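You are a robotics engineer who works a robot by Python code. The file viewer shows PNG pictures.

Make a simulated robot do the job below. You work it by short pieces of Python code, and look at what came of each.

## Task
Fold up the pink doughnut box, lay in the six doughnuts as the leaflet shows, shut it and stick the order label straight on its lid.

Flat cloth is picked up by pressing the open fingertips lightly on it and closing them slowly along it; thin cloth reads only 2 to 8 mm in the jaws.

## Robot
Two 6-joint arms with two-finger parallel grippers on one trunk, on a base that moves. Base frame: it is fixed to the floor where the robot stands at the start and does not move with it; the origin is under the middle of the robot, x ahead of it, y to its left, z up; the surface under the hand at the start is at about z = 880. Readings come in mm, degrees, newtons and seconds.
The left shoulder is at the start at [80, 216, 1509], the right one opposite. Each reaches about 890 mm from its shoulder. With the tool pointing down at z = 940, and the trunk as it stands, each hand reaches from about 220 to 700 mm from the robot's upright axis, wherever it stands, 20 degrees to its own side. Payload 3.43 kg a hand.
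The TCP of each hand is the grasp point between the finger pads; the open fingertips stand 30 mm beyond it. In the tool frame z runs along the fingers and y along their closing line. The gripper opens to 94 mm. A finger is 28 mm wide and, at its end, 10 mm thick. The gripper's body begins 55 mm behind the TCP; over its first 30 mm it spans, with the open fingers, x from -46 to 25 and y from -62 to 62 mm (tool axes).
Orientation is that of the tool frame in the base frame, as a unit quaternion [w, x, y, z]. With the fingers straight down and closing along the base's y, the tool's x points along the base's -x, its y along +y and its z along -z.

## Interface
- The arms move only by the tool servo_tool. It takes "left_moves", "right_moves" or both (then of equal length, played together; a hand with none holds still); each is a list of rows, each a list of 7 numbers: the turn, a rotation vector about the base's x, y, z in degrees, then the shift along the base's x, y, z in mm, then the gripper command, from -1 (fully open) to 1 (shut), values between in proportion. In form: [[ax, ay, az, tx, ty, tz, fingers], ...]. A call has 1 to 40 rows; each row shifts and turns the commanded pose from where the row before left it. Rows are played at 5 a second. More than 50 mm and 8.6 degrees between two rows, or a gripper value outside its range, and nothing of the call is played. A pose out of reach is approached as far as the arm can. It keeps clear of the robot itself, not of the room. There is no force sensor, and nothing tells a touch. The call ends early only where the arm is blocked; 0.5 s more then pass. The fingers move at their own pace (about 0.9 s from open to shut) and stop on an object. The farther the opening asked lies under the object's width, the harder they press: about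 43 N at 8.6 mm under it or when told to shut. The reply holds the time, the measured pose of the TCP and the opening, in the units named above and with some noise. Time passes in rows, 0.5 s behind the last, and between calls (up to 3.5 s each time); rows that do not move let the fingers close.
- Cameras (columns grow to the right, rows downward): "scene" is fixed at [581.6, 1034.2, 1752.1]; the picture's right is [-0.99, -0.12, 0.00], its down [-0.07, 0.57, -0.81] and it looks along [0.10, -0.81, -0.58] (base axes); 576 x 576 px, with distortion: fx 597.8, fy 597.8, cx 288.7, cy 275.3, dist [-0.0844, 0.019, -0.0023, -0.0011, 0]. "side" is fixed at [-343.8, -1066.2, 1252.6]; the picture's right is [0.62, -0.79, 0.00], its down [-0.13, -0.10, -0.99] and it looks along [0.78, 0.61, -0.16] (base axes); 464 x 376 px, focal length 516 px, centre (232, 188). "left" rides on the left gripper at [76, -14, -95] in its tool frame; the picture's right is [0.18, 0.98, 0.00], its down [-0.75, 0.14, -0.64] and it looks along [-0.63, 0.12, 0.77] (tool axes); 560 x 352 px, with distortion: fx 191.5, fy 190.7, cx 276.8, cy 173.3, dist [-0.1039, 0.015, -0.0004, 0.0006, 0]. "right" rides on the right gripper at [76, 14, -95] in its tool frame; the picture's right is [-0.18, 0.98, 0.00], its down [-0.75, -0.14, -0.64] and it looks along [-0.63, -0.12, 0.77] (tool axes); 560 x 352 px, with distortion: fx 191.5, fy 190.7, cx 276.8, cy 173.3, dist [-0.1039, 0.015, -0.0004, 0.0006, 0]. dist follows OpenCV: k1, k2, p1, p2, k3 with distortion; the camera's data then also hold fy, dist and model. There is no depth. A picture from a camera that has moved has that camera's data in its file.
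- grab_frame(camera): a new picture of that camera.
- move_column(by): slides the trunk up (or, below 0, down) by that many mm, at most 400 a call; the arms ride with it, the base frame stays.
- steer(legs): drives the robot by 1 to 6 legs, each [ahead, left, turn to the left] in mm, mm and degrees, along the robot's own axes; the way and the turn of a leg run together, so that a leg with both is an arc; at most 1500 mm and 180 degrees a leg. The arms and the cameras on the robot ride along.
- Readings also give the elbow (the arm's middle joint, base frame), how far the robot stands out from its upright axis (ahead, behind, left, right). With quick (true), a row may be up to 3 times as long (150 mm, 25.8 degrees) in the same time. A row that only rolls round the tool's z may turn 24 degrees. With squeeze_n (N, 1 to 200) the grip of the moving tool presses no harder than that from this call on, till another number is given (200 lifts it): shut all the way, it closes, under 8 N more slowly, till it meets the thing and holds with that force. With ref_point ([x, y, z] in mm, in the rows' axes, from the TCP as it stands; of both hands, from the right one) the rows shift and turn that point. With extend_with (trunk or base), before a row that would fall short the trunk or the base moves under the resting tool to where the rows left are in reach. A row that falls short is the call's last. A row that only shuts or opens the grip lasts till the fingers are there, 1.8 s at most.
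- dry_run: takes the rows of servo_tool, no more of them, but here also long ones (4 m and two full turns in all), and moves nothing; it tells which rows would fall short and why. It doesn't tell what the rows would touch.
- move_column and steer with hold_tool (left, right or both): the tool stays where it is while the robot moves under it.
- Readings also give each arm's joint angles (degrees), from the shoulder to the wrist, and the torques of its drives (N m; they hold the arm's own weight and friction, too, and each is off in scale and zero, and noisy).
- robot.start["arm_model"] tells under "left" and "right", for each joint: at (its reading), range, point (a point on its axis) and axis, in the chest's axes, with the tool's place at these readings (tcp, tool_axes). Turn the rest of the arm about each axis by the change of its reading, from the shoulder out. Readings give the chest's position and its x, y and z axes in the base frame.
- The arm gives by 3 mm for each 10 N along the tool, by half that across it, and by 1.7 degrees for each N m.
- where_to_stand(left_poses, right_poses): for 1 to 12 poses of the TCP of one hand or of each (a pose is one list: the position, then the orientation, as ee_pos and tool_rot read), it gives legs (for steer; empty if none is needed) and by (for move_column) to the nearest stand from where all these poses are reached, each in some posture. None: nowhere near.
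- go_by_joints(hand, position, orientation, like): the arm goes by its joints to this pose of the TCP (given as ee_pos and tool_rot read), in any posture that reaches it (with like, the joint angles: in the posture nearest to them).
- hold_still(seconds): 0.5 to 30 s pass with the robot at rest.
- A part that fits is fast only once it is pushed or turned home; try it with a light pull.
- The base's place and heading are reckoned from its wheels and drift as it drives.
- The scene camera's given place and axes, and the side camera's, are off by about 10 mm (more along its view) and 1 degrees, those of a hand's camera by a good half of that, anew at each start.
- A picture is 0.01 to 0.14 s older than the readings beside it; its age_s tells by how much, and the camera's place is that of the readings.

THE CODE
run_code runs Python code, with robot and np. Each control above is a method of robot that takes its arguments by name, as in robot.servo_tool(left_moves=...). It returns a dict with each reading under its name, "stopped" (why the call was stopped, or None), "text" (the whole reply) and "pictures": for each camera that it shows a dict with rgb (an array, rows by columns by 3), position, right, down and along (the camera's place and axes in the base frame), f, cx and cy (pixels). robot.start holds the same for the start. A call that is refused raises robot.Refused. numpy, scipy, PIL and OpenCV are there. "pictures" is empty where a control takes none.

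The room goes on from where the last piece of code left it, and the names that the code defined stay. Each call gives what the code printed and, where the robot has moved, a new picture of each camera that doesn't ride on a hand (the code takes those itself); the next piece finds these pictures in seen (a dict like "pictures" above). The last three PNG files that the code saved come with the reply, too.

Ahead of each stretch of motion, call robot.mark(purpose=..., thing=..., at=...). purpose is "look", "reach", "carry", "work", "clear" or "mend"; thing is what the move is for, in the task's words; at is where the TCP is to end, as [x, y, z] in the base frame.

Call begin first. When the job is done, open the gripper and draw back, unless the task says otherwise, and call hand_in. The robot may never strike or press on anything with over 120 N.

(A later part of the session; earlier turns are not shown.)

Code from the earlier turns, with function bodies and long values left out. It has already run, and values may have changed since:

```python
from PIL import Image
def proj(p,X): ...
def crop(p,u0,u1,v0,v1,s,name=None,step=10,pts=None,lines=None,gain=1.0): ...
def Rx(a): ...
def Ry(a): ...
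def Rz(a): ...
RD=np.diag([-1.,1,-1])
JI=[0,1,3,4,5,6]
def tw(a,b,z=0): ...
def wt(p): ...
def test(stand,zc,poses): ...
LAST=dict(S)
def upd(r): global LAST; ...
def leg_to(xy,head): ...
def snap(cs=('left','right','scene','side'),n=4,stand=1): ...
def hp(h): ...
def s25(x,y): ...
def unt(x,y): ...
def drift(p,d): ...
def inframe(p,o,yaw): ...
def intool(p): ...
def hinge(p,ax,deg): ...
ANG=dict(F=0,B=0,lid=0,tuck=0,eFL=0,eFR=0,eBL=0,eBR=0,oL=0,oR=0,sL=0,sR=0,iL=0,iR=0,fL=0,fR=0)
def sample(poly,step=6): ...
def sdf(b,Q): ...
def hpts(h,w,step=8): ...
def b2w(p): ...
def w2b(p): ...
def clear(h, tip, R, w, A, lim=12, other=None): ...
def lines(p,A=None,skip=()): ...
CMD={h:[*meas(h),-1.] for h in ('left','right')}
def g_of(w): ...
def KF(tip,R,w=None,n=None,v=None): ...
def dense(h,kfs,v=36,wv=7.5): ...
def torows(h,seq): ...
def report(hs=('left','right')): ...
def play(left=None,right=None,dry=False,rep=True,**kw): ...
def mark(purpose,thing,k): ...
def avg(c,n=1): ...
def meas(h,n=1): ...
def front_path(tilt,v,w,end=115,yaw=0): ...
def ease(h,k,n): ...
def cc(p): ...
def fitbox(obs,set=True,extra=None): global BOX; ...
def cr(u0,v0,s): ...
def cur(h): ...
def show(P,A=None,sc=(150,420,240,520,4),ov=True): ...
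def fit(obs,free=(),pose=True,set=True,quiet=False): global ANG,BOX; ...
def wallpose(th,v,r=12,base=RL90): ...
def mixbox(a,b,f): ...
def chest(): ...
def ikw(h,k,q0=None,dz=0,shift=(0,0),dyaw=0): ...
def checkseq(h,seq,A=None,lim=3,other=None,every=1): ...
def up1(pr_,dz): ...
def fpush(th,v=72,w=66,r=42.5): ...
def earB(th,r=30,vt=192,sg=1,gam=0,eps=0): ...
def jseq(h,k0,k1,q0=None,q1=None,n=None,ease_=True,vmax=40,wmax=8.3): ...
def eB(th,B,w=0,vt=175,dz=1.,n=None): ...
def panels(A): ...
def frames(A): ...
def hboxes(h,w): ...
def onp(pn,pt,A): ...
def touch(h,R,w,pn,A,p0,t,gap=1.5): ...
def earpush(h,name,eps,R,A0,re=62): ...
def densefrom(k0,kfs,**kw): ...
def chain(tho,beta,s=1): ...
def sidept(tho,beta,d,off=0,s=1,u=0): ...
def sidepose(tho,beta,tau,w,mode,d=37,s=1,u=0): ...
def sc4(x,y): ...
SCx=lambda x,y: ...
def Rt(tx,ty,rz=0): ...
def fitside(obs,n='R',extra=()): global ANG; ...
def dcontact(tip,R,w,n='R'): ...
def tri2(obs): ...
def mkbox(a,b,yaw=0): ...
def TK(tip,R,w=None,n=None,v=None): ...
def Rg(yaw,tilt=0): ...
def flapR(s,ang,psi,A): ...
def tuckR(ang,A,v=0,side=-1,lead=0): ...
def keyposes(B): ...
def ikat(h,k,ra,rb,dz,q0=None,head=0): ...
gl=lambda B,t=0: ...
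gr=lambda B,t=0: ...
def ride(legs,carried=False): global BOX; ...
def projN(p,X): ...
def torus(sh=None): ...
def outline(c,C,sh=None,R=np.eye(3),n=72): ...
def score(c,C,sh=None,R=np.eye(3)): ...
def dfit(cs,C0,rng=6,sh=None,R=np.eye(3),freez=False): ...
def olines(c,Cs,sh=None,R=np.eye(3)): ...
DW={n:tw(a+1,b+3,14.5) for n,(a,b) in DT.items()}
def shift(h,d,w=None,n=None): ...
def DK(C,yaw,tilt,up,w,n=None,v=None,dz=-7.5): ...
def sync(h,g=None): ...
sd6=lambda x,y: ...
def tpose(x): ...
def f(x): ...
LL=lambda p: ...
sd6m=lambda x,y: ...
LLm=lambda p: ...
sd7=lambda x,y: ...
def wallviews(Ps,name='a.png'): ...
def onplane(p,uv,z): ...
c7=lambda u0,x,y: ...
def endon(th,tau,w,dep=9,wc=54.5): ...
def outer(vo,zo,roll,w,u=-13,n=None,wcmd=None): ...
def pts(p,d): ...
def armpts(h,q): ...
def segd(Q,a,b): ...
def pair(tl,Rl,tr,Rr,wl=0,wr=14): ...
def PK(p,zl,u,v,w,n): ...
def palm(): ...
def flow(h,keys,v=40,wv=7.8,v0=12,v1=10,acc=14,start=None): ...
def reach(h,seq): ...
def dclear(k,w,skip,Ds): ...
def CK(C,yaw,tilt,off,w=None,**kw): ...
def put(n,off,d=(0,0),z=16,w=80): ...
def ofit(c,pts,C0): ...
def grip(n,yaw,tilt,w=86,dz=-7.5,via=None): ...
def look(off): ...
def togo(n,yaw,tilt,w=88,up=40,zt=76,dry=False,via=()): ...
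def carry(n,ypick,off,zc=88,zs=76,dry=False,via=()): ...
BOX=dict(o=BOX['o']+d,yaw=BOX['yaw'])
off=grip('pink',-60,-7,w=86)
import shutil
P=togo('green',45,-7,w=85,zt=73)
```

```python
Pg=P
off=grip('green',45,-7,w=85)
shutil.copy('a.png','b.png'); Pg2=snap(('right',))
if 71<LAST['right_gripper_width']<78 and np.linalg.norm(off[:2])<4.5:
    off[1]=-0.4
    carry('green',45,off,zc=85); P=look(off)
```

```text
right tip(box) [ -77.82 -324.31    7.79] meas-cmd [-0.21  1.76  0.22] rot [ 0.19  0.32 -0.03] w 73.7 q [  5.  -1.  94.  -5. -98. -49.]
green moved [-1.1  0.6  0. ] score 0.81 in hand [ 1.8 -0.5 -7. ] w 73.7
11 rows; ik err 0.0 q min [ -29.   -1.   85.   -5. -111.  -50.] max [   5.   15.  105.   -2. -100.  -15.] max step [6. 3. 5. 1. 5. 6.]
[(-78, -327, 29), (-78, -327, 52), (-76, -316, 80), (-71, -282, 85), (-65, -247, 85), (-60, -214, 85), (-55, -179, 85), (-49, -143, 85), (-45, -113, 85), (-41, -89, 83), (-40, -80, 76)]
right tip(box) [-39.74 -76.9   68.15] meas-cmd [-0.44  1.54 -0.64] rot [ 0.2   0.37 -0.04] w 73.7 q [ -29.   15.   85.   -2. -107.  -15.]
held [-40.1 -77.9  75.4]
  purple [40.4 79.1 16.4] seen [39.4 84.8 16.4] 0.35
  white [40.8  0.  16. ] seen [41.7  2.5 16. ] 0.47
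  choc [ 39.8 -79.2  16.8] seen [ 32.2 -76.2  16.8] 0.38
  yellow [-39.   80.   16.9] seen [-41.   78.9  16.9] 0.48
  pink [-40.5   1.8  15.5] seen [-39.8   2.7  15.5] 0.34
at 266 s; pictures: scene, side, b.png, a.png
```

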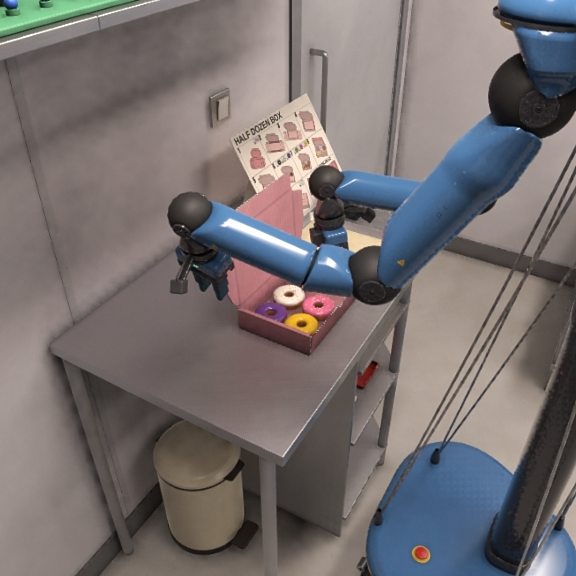

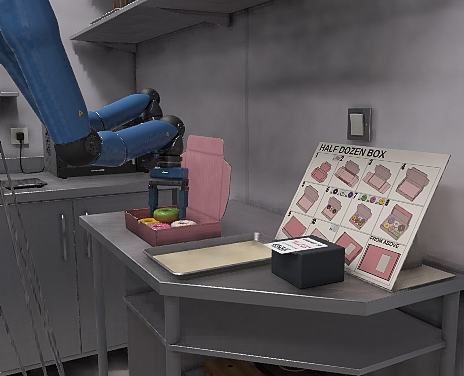

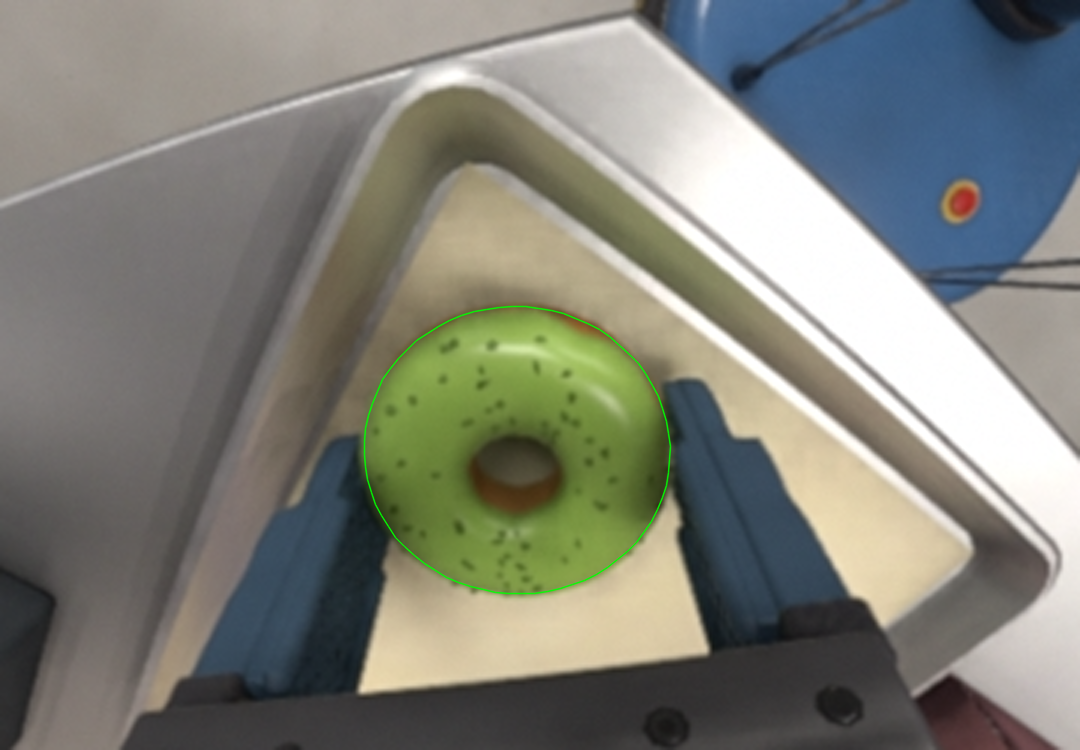

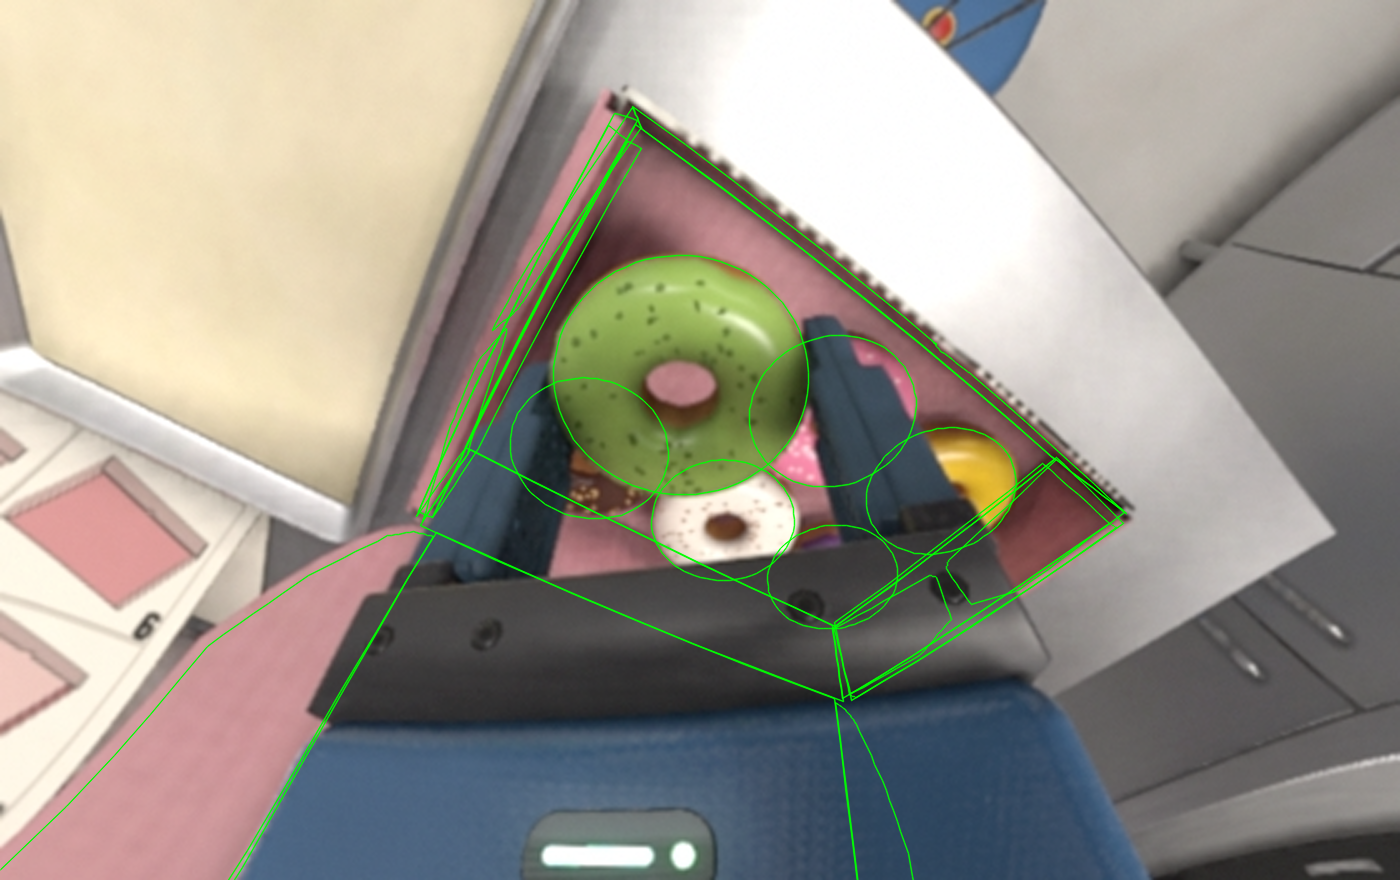

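```python
P=put('green',off,d=(-0.7,0.0),z=16.2,w=79)
```

```text
t 267.2 chest z 1506.1
left tip(box) [ 76.9  222.81 164.66] meas-cmd [ 0.56  0.79 -0.3 ] rot [ 0.2   0.08 -0.11] w 30.6 q [  17.   24.   86.   22. -109. -103.]
right tip(box) [-38.36 -78.91   8.58] meas-cmd [ 1.31  0.63 -0.41] rot [0.18 0.32 0.06] w 73.7 q [-29.  16.  74.  -2. -96. -15.]
doughnut at [-38.7 -79.9  15.8]
w 82.1
at 268 s; pictures: scene, side, a.png
```

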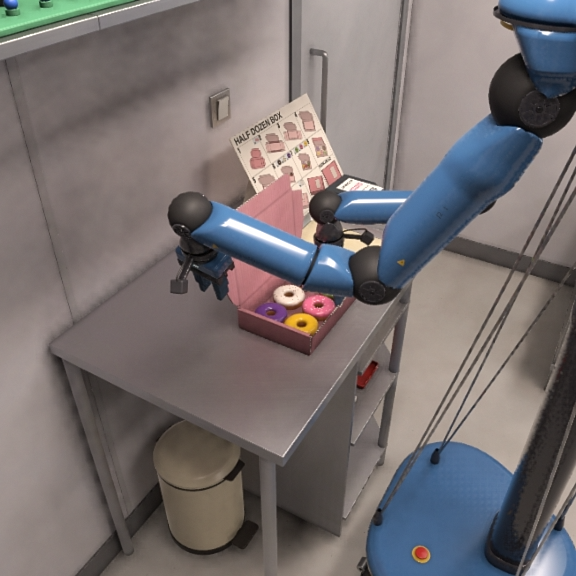

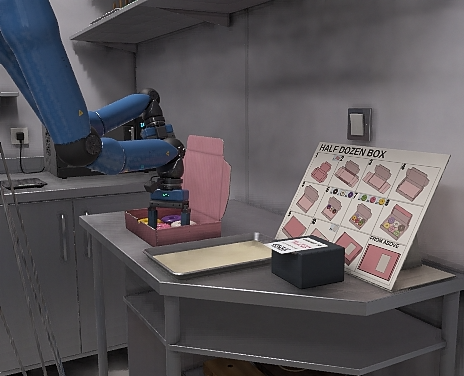

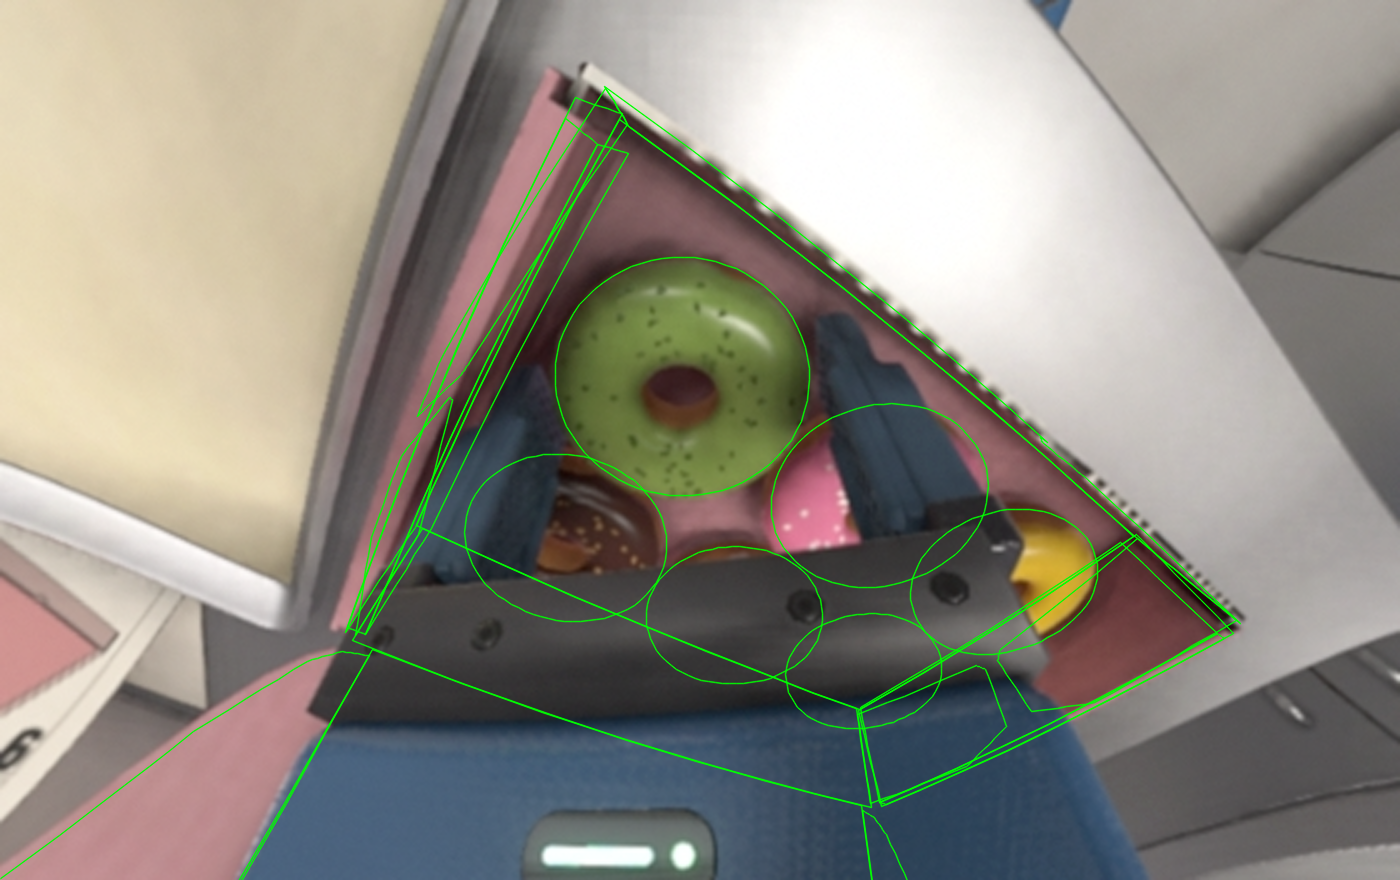

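```python
ANG.update(B=84.5,lid=0)
def flapK(s,ang,psi,A,sh=(136,23),w=None,**kw):
    n='fL' if s>0 else 'fR'; F=frames(dict(A,**{n:ang}))[n]; tip,R=flapR(s,ang,psi,A)
    tip=(F@np.array([140.5+sh[0],s*(122.5+sh[1]),1.5,1]))[:3]; k=KF(tip,R,w); k.update(kw); return k,tip,R
for psi in (25,35,45):
    for h,s in (('left',1),('right',-1)):
        q=None; o=[]
        for ang in (0,35,70,103):
            k,tip,R=flapK(s,ang,psi,ANG); q,e=ikw(h,k,q); o.append((q[JI].round().astype(int).tolist(),round(e,1)))
        print(psi,h,o,[c for c in clear(h,tip,R,2,dict(ANG,fL=103,fR=103),lim=6) if c[0] not in('fL','fR')])
for h,v,side in (('right',0,-1),('right',-50,-1),('right',-50,1),('left',40,-1),('left',40,1),('left',-40,1),('left',-40,-1)):
    q=None; o=[]
    for ang,lead in ((0,25),(25,0),(50,0),(75,0),(95,0),(115,0)):
        tip,R=tuckR(ang,ANG,v,side,lead); q,e=ikw(h,KF(tip,R),q); o.append((q[JI].round().astype(int).tolist(),round(e,1)))
    print(h,v,side,o)
```

```text
25 left [([9, 34, 72, 26, -114, -90], 0.0), ([8, 23, 92, 23, -108, -55], 0.0), ([1, 16, 104, 9, -102, -18], 0.0), ([-8, 16, 104, -8, -101, 17], 0.0)] []
25 right [([-3, 32, 77, 27, -110, -76], 0.0), ([-6, 21, 95, 19, -103, -40], 0.0), ([-15, 17, 102, 3, -99, -3], 0.0), ([-23, 20, 98, -13, -102, 33], 0.0)] []
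35 left [([13, 35, 67, 36, -112, -91], 0.0), ([12, 19, 94, 32, -102, -57], 0.0), ([3, 10, 109, 13, -92, -20], 0.0), ([-10, 10, 109, -12, -91, 18], 0.0)] []
35 right [([1, 30, 75, 37, -107, -77], 0.0), ([-3, 17, 98, 27, -96, -42], 0.0), ([-15, 10, 108, 4, -89, -3], 0.0), ([-26, 15, 102, -20, -94, 35], 0.0)] []
45 left [([16, 36, 61, 45, -111, -93], 0.0), ([16, 16, 94, 41, -97, -60], 0.0), ([5, 4, 112, 18, -80, -23], 0.0), ([-12, 4, 112, -16, -80, 21], 0.0)] []
45 right [([4, 29, 72, 46, -104, -80], 0.0), ([0, 12, 100, 35, -88, -46], 0.0), ([-14, 4, 112, 4, -76, -3], 0.0), ([-29, 10, 105, -27, -85, 38], 0.0)] []
right 0 -1 [([-32, 33, 87, -11, -103, -61], 0.0), ([-32, 32, 89, -11, -104, -61], 0.0), ([-39, 17, 101, -27, -83, -55], 0.0), ([-45, 7, 98, -53, -57, -34], 0.0), ([-47, 5, 85, -90, -48, 0], 0.0), ([-45, 11, 60, -128, -59, 38], 0.0)]
right -50 -1 [([-27, 30, 93, -9, -106, -66], 0.0), ([-27, 28, 95, -10, -106, -66], 0.0), ([-34, 13, 108, -24, -82, -60], 0.0), ([-39, 1, 105, -49, -54, -39], 0.0), ([-41, -1, 91, -89, -42, -1], 0.0), ([-39, 5, 68, -131, -54, 40], 0.0)]
right -50 1 [([-27, 30, 93, -9, -106, 114], 0.0), ([-27, 28, 95, -10, -106, 114], 0.0), ([-34, 13, 108, -24, -82, 120], 0.0), ([-39, 1, 105, -49, -54, 141], 0.0), ([-41, -1, 94, -83, -42, 172], 8.6), ([-40, -1, 92, -91, -39, 172], 65.6)]
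left 40 -1 [([-15, 25, 102, -5, -108, 101], 0.0), ([-15, 23, 104, -5, -108, 101], 0.0), ([-19, 6, 117, -12, -80, 105], 0.0), ([-22, -8, 114, -30, -42, 120], 0.0), ([-23, -11, 102, -82, -22, 172], 3.9), ([-21, -10, 101, -86, -18, 172], 64.7)]
left 40 1 [([-15, 25, 102, -5, -108, -79], 0.0), ([-15, 23, 104, -5, -108, -78], 0.0), ([-19, 6, 117, -12, -80, -75], 0.0), ([-22, -8, 114, -30, -42, -60], 0.0), ([-23, -11, 101, -88, -22, -2], 0.0), ([-22, -5, 79, -149, -41, 59], 0.0)]
left -40 1 [([-24, 28, 96, -8, -106, -71], 0.0), ([-24, 27, 98, -8, -107, -70], 0.0), ([-30, 10, 111, -20, -81, -66], 0.0), ([-35, -2, 108, -43, -49, -46], 0.0), ([-36, -5, 95, -88, -35, -2], 0.0), ([-35, 1, 72, -136, -49, 45], 0.0)]
left -40 -1 [([-24, 28, 96, -8, -106, 109], 0.0), ([-24, 27, 98, -8, -107, 110], 0.0), ([-30, 10, 111, -20, -81, 114], 0.0), ([-35, -2, 108, -43, -49, 134], 0.0), ([-36, -5, 97, -83, -35, 172], 6.6), ([-35, -5, 95, -90, -32, 172], 65.2)]
at 268 s; pictures: none, as the robot has not moved
```

```python
PSI=40; SH0=(132,22)
kL0,tL,RL=flapK(1,0,PSI,ANG,SH0,30); kR0,tR,RR=flapK(-1,0,PSI,ANG,SH0,30)
kLp=KF(tL+[0,46,4],RL,30); kRp=KF(tR+[0,-46,4],RR,30)
T,R,g=CMD['right']
sr=flow('right',[dict(T=T+[0,0,66],R=R,g=g,r=16),dict(KF((45,-200,150),Rx(25)@Ry(-5)@Rz(72)@RD,40),r=60),kRp],v=42)
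reach('right',sr); checkseq('right',sr[2:],lim=10)
sl=flow('left',[kLp],v=14,v0=6,v1=5,acc=5); reach('left',sl); checkseq('left',sl,lim=10)
print([tuple(w2b(T+30*R[:,2]).round().astype(int).tolist())+(round((1-g)*47),) for T,R,g in sr])
```

```text
12 rows; ik err 0.0 q min [ -29.   11.   73.   -2. -108.  -82.] max [  7.  30.  99.  42. -99. -15.] max step [6. 5. 7. 6. 5. 9.]
5 rows; ik err 0.0 q min [  18.   26.   60.   25. -113. -102.] max [  19.   38.   83.   39. -110.  -97.] max step [0. 4. 7. 4. 1. 2.]
[(-40, -80, 27, 79), (-40, -80, 56, 79), (-30, -94, 84, 74), (-14, -116, 97, 67), (1, -137, 111, 60), (15, -158, 124, 54), (31, -175, 137, 47), (49, -187, 151, 40), (66, -192, 163, 37), (84, -193, 176, 33), (97, -192, 184, 31), (104, -191, 189, 30)]
at 268 s; pictures: none, as the robot has not moved
```

```python
mark('reach','side flaps of the lid',kR0)
sl=[tuple(CMD['left'])]*(len(sr)-len(sl))+sl
play(left=sl,right=sr,squeeze_n=200)
P=snap(); show(P,ANG,sc=(170,400,140,380,5))
```

```text
t 271.3 chest z 1506.1
left tip(box) [104.34 192.32 188.28] meas-cmd [ 0.29  1.77 -0.34] rot [ 0.12  0.06 -0.19] w 30.6 q [  18.   38.   59.   39. -113.  -98.]
right tip(box) [ 105.25 -190.15  190.89] meas-cmd [1.27 0.25 2.14] rot [0.27 0.22 0.21] w 30.0 q [   8.   31.   73.   42. -109.  -82.]
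at 271 s; pictures: scene, side, a.png, b.png, c.png
```

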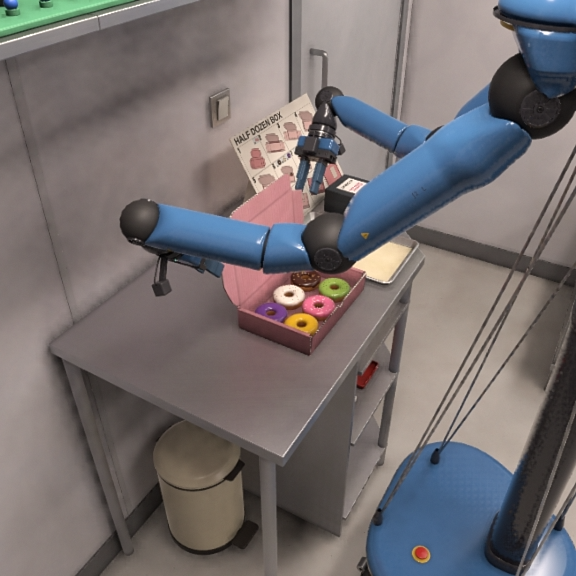

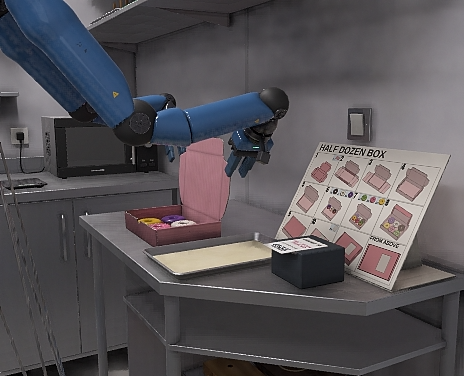

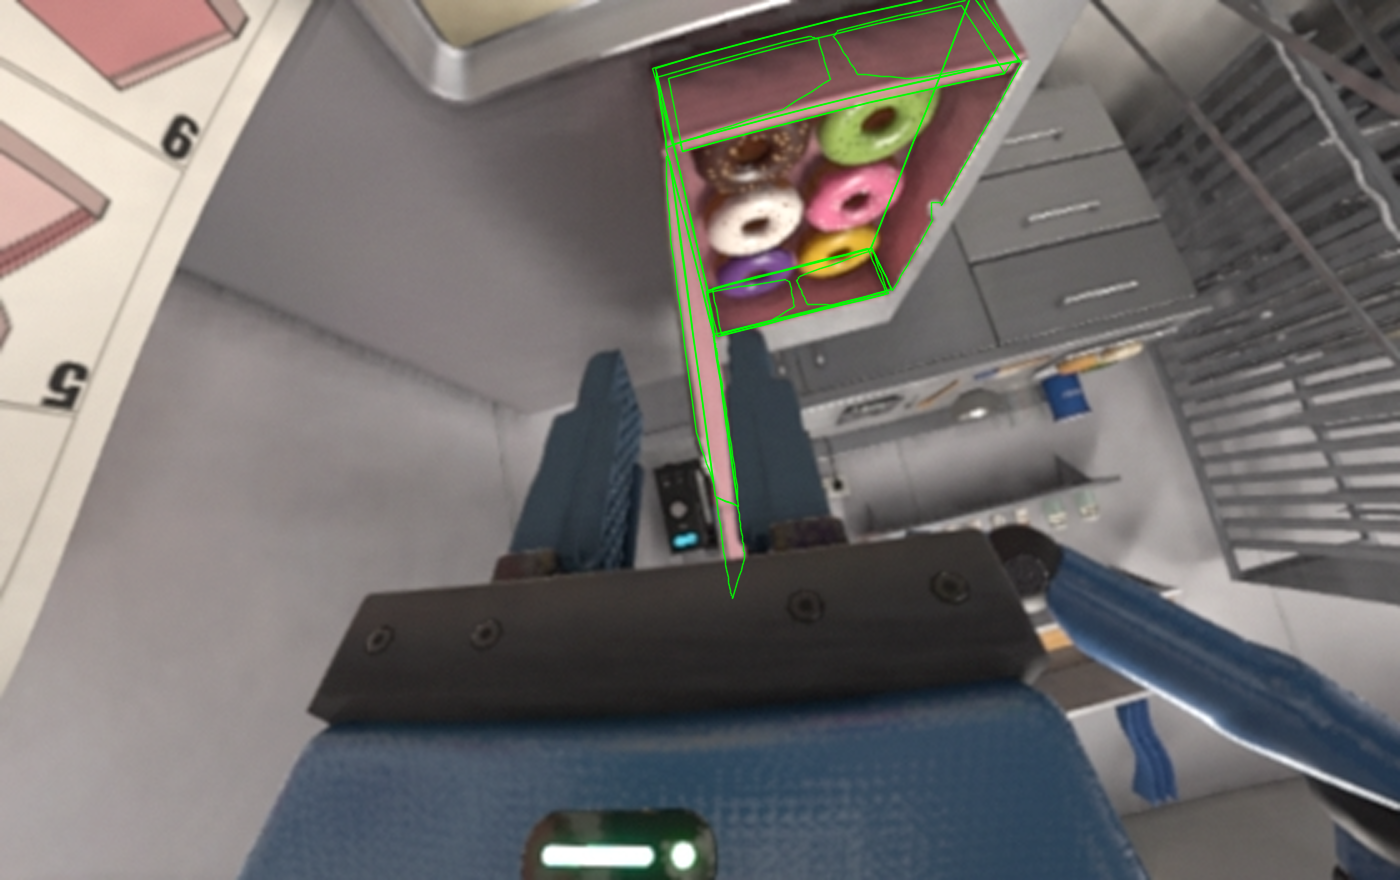

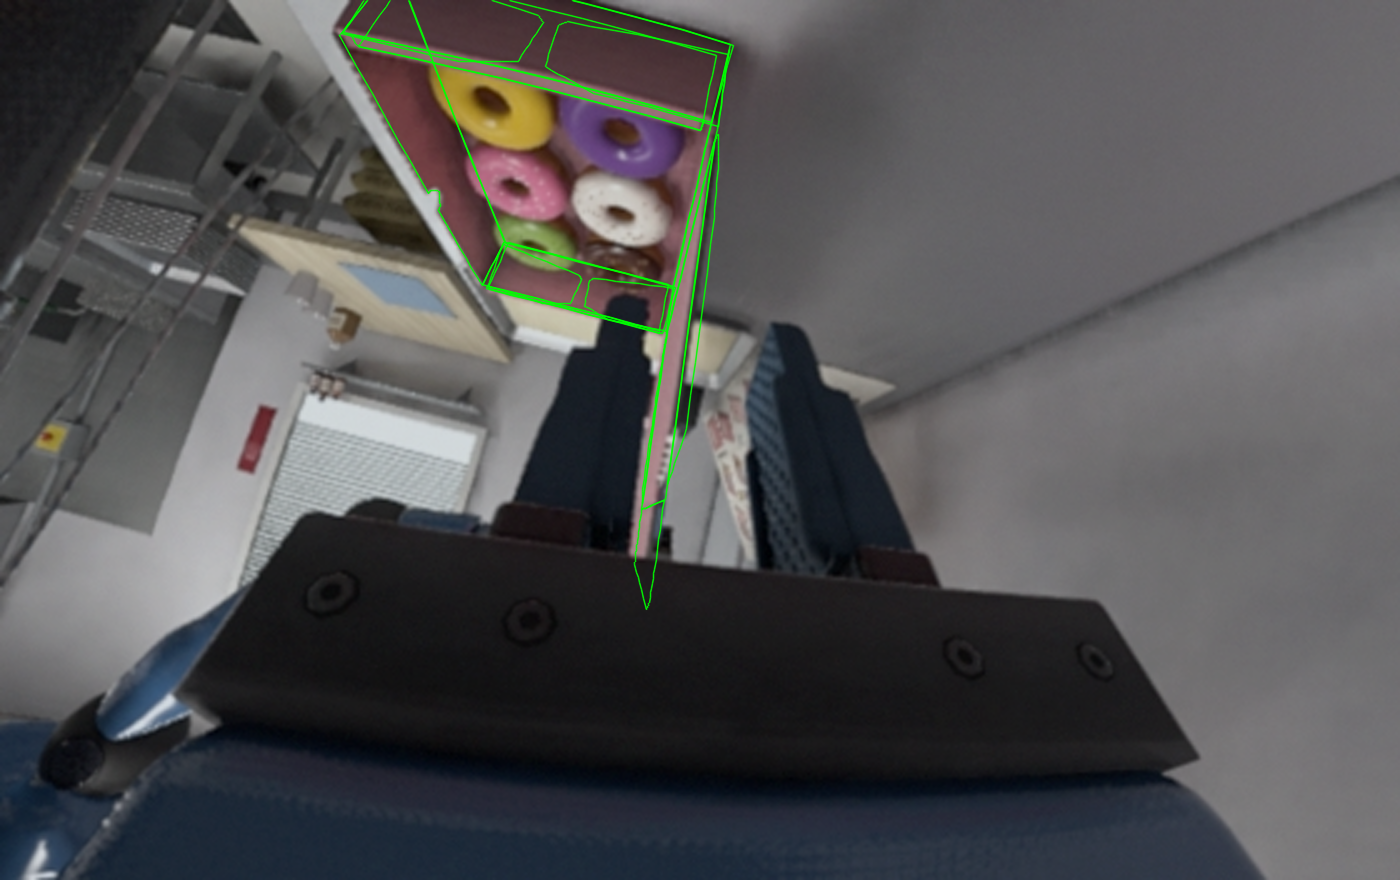

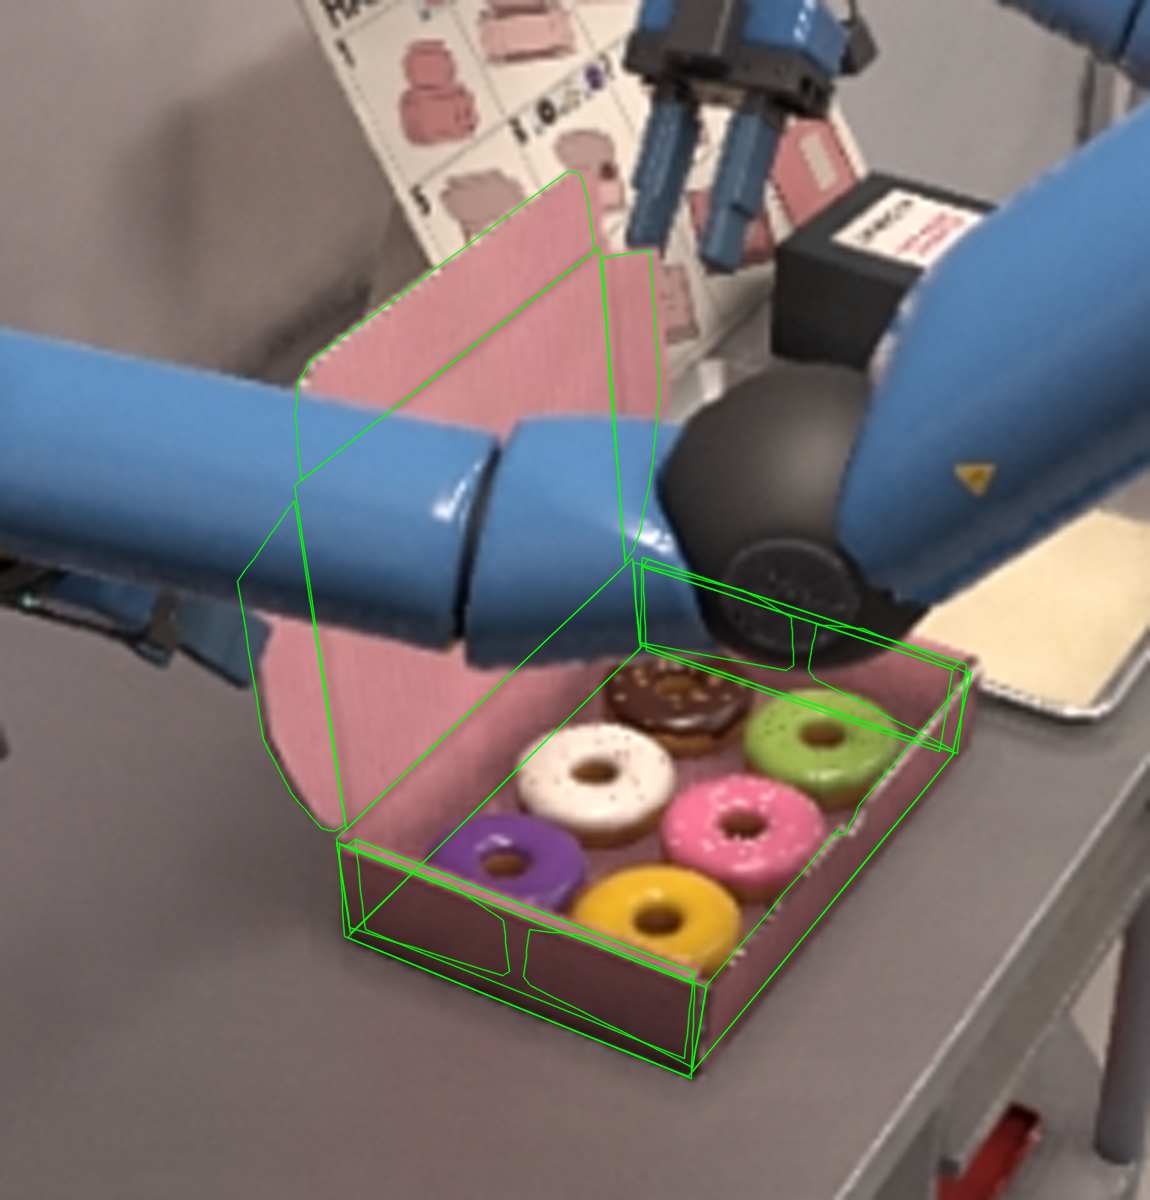

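```python
Pf=P
a=crop(P['right'],245,325,40,230,6,step=10,gain=1.3); b=crop(P['left'],230,310,40,230,6,step=10,gain=1.5)
Image.fromarray(np.hstack([a,b])).save('a.png')
for h,s,n in (('right',-1,'fR'),('left',1,'fL')):
    c=cc(P[h]); print(h,w2b(c['position']).round(1),[proj(c,b2w(onp(n,(x,s*y),ANG))).round(1).tolist() for x,y in ((181,155),(216,167),(293,167),(308,124))])
```

```text
right [  93.2 -331.   237.4] [[266.2, 73.3], [267.9, 95.2], [278.0, 172.6], [284.8, 192.7]]
left [ 94.5 314.  236.4] [[286.9, 64.0], [285.2, 86.5], [274.1, 170.9], [266.5, 193.4]]
at 271 s; pictures: a.png
```

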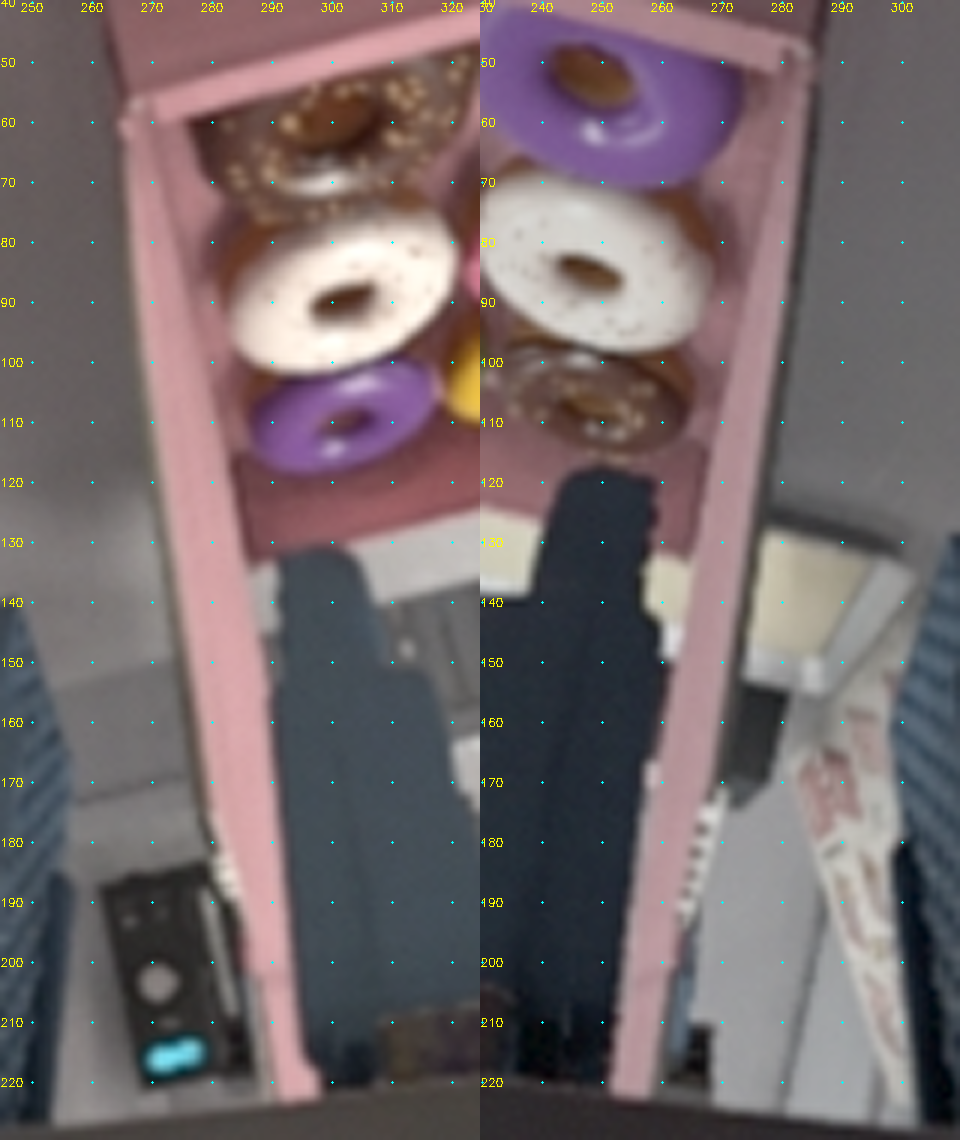

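```python
DO={'left':np.array([-4,2.,0]),'right':np.array([-1.8,-0.5,-1])}
def fk_(h,ang,w=None,back=0,**kw):
    s=1 if h=='left' else -1; k,tip,R=flapK(s,ang,PSI,ANG,SH0); k=KF(tip+DO[h]-back*R[:,2],R,w); k.update(kw); return k
play(left=flow('left',[fk_('left',0,22)],v=20,v0=10,v1=8),right=flow('right',[fk_('right',0,22)],v=20,v0=10,v1=8),rep=False)
play(left=[fk_('left',0,0,n=1)],right=[fk_('right',0,0,n=1)],squeeze_n=16)
P=snap()
Image.fromarray(np.hstack([crop(P['right'],200,360,40,240,5,step=0,gain=1.3,lines=lines(P['right'],ANG,skip=[k for k in panels(ANG) if k not in('lid','fR')])),crop(P['left'],200,360,40,240,5,step=0,gain=1.5,lines=lines(P['left'],ANG,skip=[k for k in panels(ANG) if k not in('lid','fL')]))])).save('a.png')
crop(P['side'],110,300,90,260,6,'b.png',step=0)
```

```text
t 274.1 chest z 1506.2
left tip(box) [100.32 147.42 185.49] meas-cmd [0.31 0.83 0.9 ] rot [ 0.2   0.02 -0.34] w 2.3 q [  14.   35.   64.   40. -112.  -93.]
right tip(box) [ 101.91 -144.76  185.13] meas-cmd [-0.34  0.12  1.36] rot [ 0.29  0.32 -0.11] w 2.1 q [   3.   30.   74.   42. -105.  -79.]
at 274 s; pictures: scene, side, a.png, b.png
```

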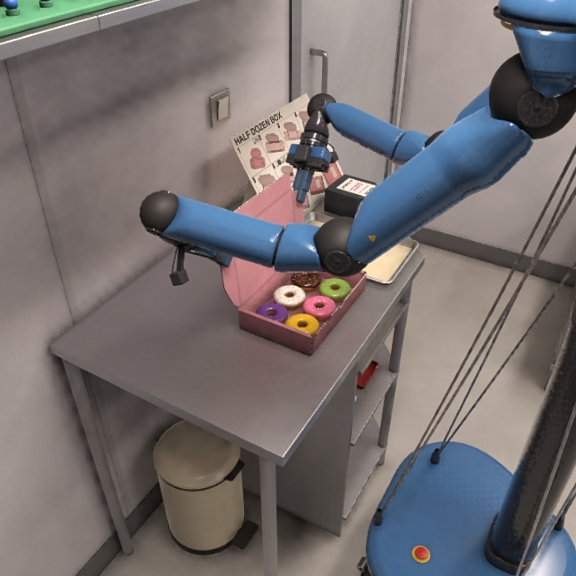

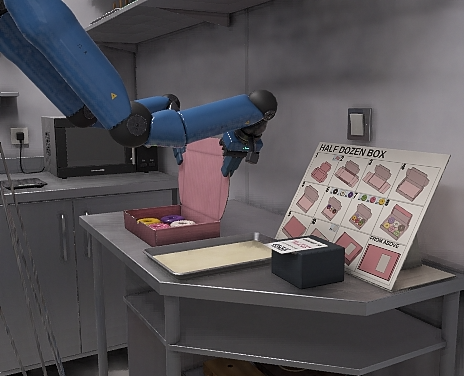

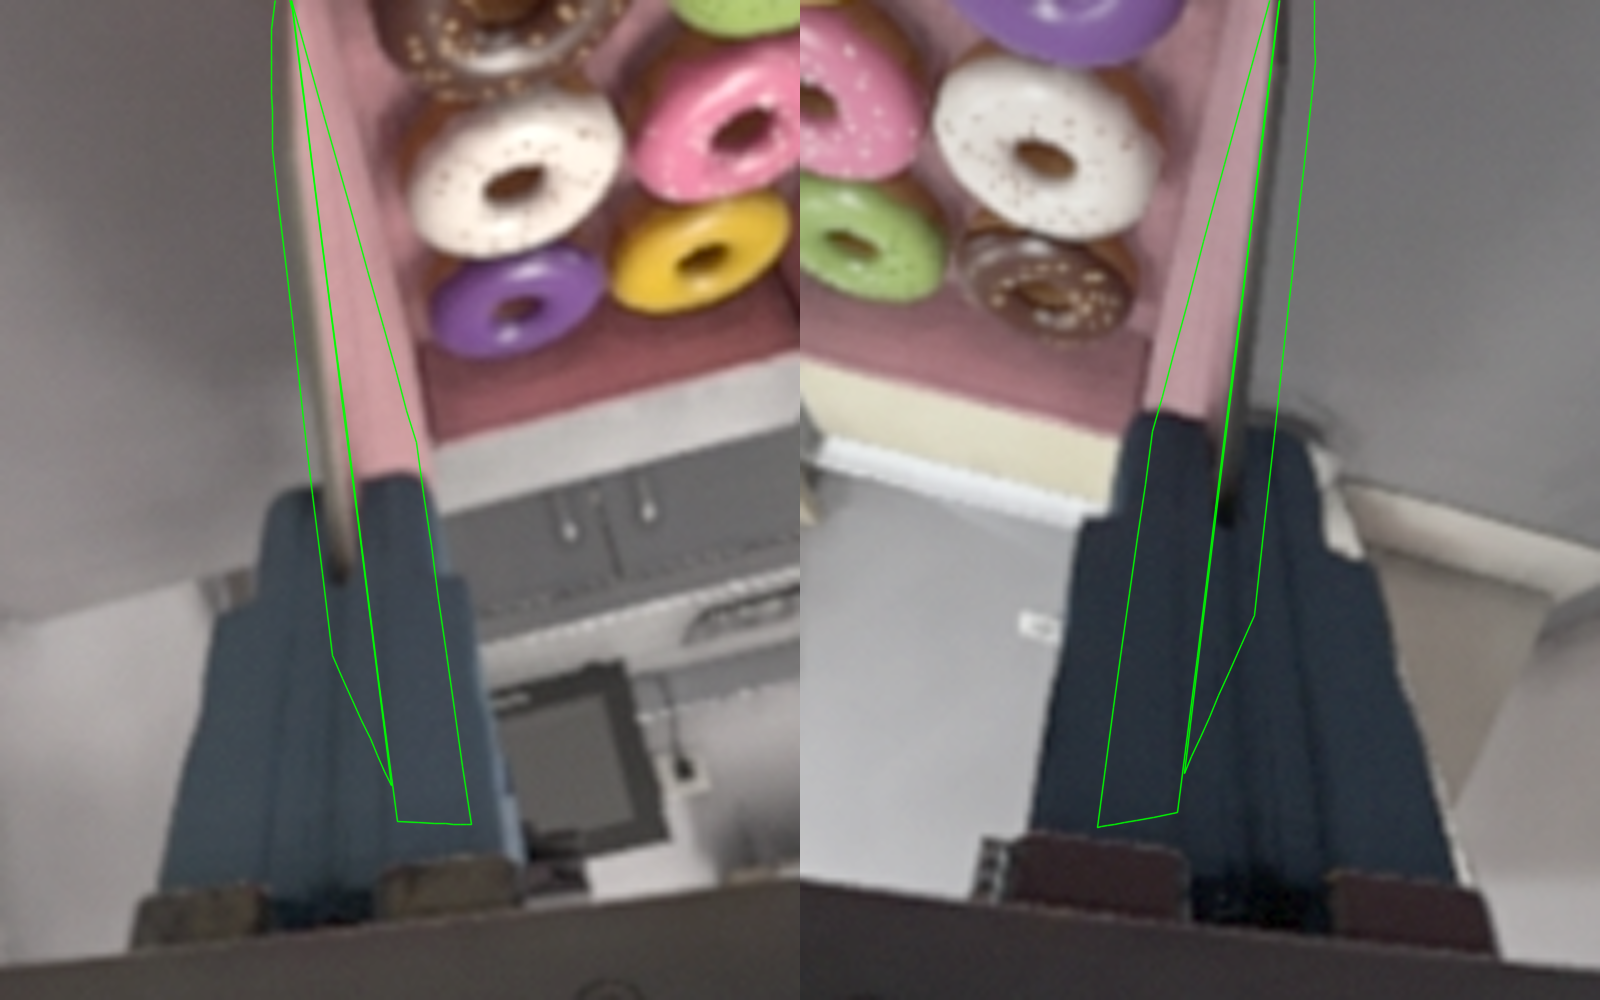

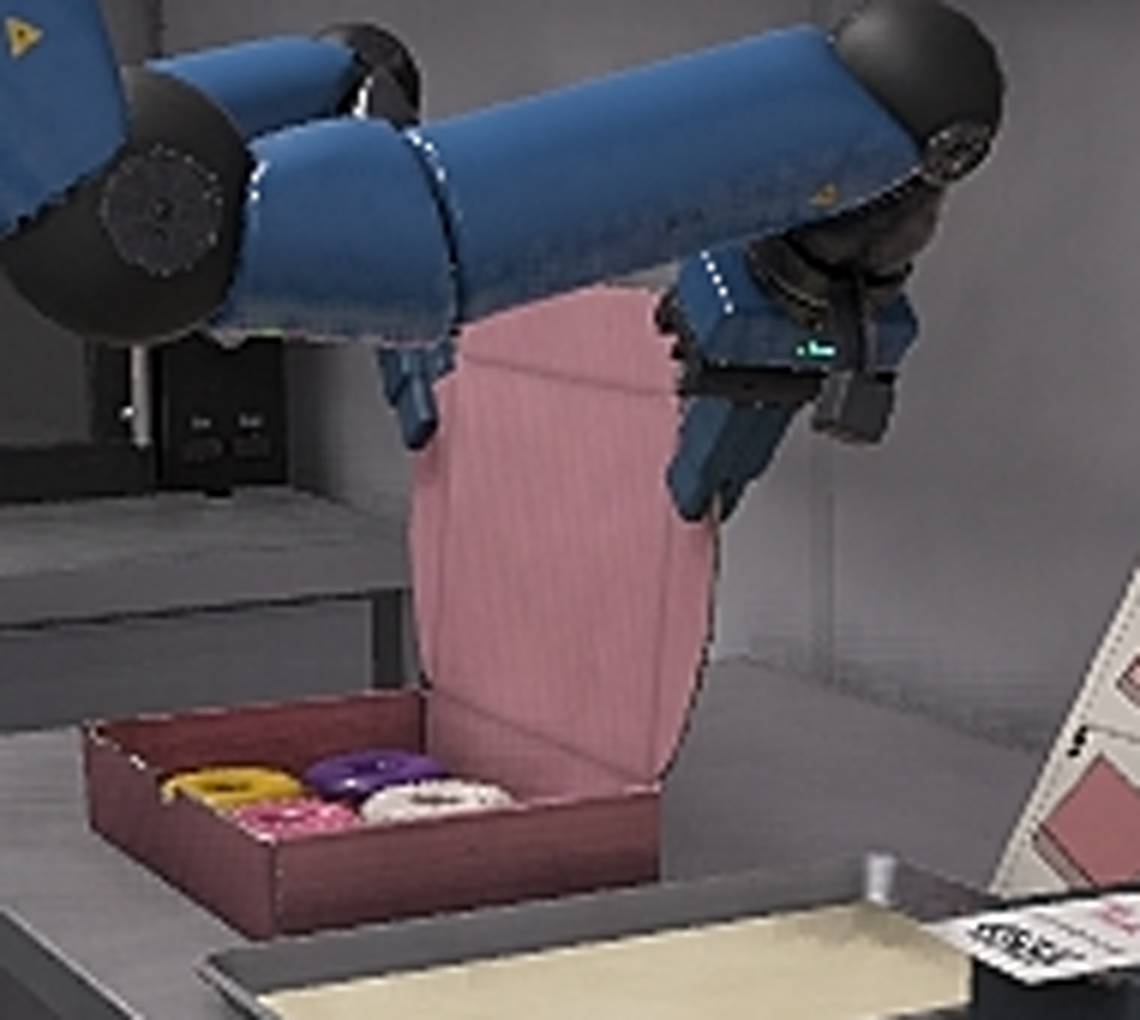

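```python
def prof(N,e=.3):
    f=np.arange(1,N+1)/N; return (1-e)*f+e*f*f*(3-2*f)
def rows(ks): return [(k['T'],k['R'],k['g']) for k in ks]
angs=104*prof(15)
sl=rows([fk_('left',a,0) for a in angs]); sr=rows([fk_('right',a,0) for a in angs]); reach('left',sl); reach('right',sr)
T,R,g=sr[-1]; T2,R2,_=sl[-1]
print(pair(w2b(T2+30*R2[:,2]),Rz(-BOX['yaw'])@R2,w2b(T+30*R[:,2]),Rz(-BOX['yaw'])@R,0,0))
mark('work','side flaps of the lid',fk_('right',104))
play(left=sl,right=sr)
P=snap(); A=dict(ANG,fL=100,fR=100); show(P,A,sc=(170,400,140,380,5))
```

```text
15 rows; ik err 0.0 q min [ -11.    4.   70.  -14. -110.  -87.] max [ 15.  32. 113.  41. -83.  21.] max step [3. 3. 6. 6. 3. 9.]
15 rows; ik err 0.0 q min [ -28.    7.   78.  -24. -103.  -74.] max [  2.  27. 110.  41. -82.  38.] max step [ 3.  3.  5.  7.  3. 10.]
('wrist', np.float64(55.2), 72, 71, 72, 0.0, array([-11.,   6., 111., -14., -85.,  21.]))
t 277.5 chest z 1506.2
left tip(box) [ 79.36 119.64 186.12] meas-cmd [-0.87  1.44 -0.46] rot [ 0.22  0.05 -0.03] w 2.3 q [-11.   6. 111. -14. -86.  20.]
right tip(box) [  83.32 -117.9   187.02] meas-cmd [ 0.74 -1.03  1.31] rot [-0.17 -0.42 -0.64] w 2.4 q [-28.  12. 103. -24. -89.  38.]
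at 278 s; pictures: scene, side, a.png, b.png, c.png
```

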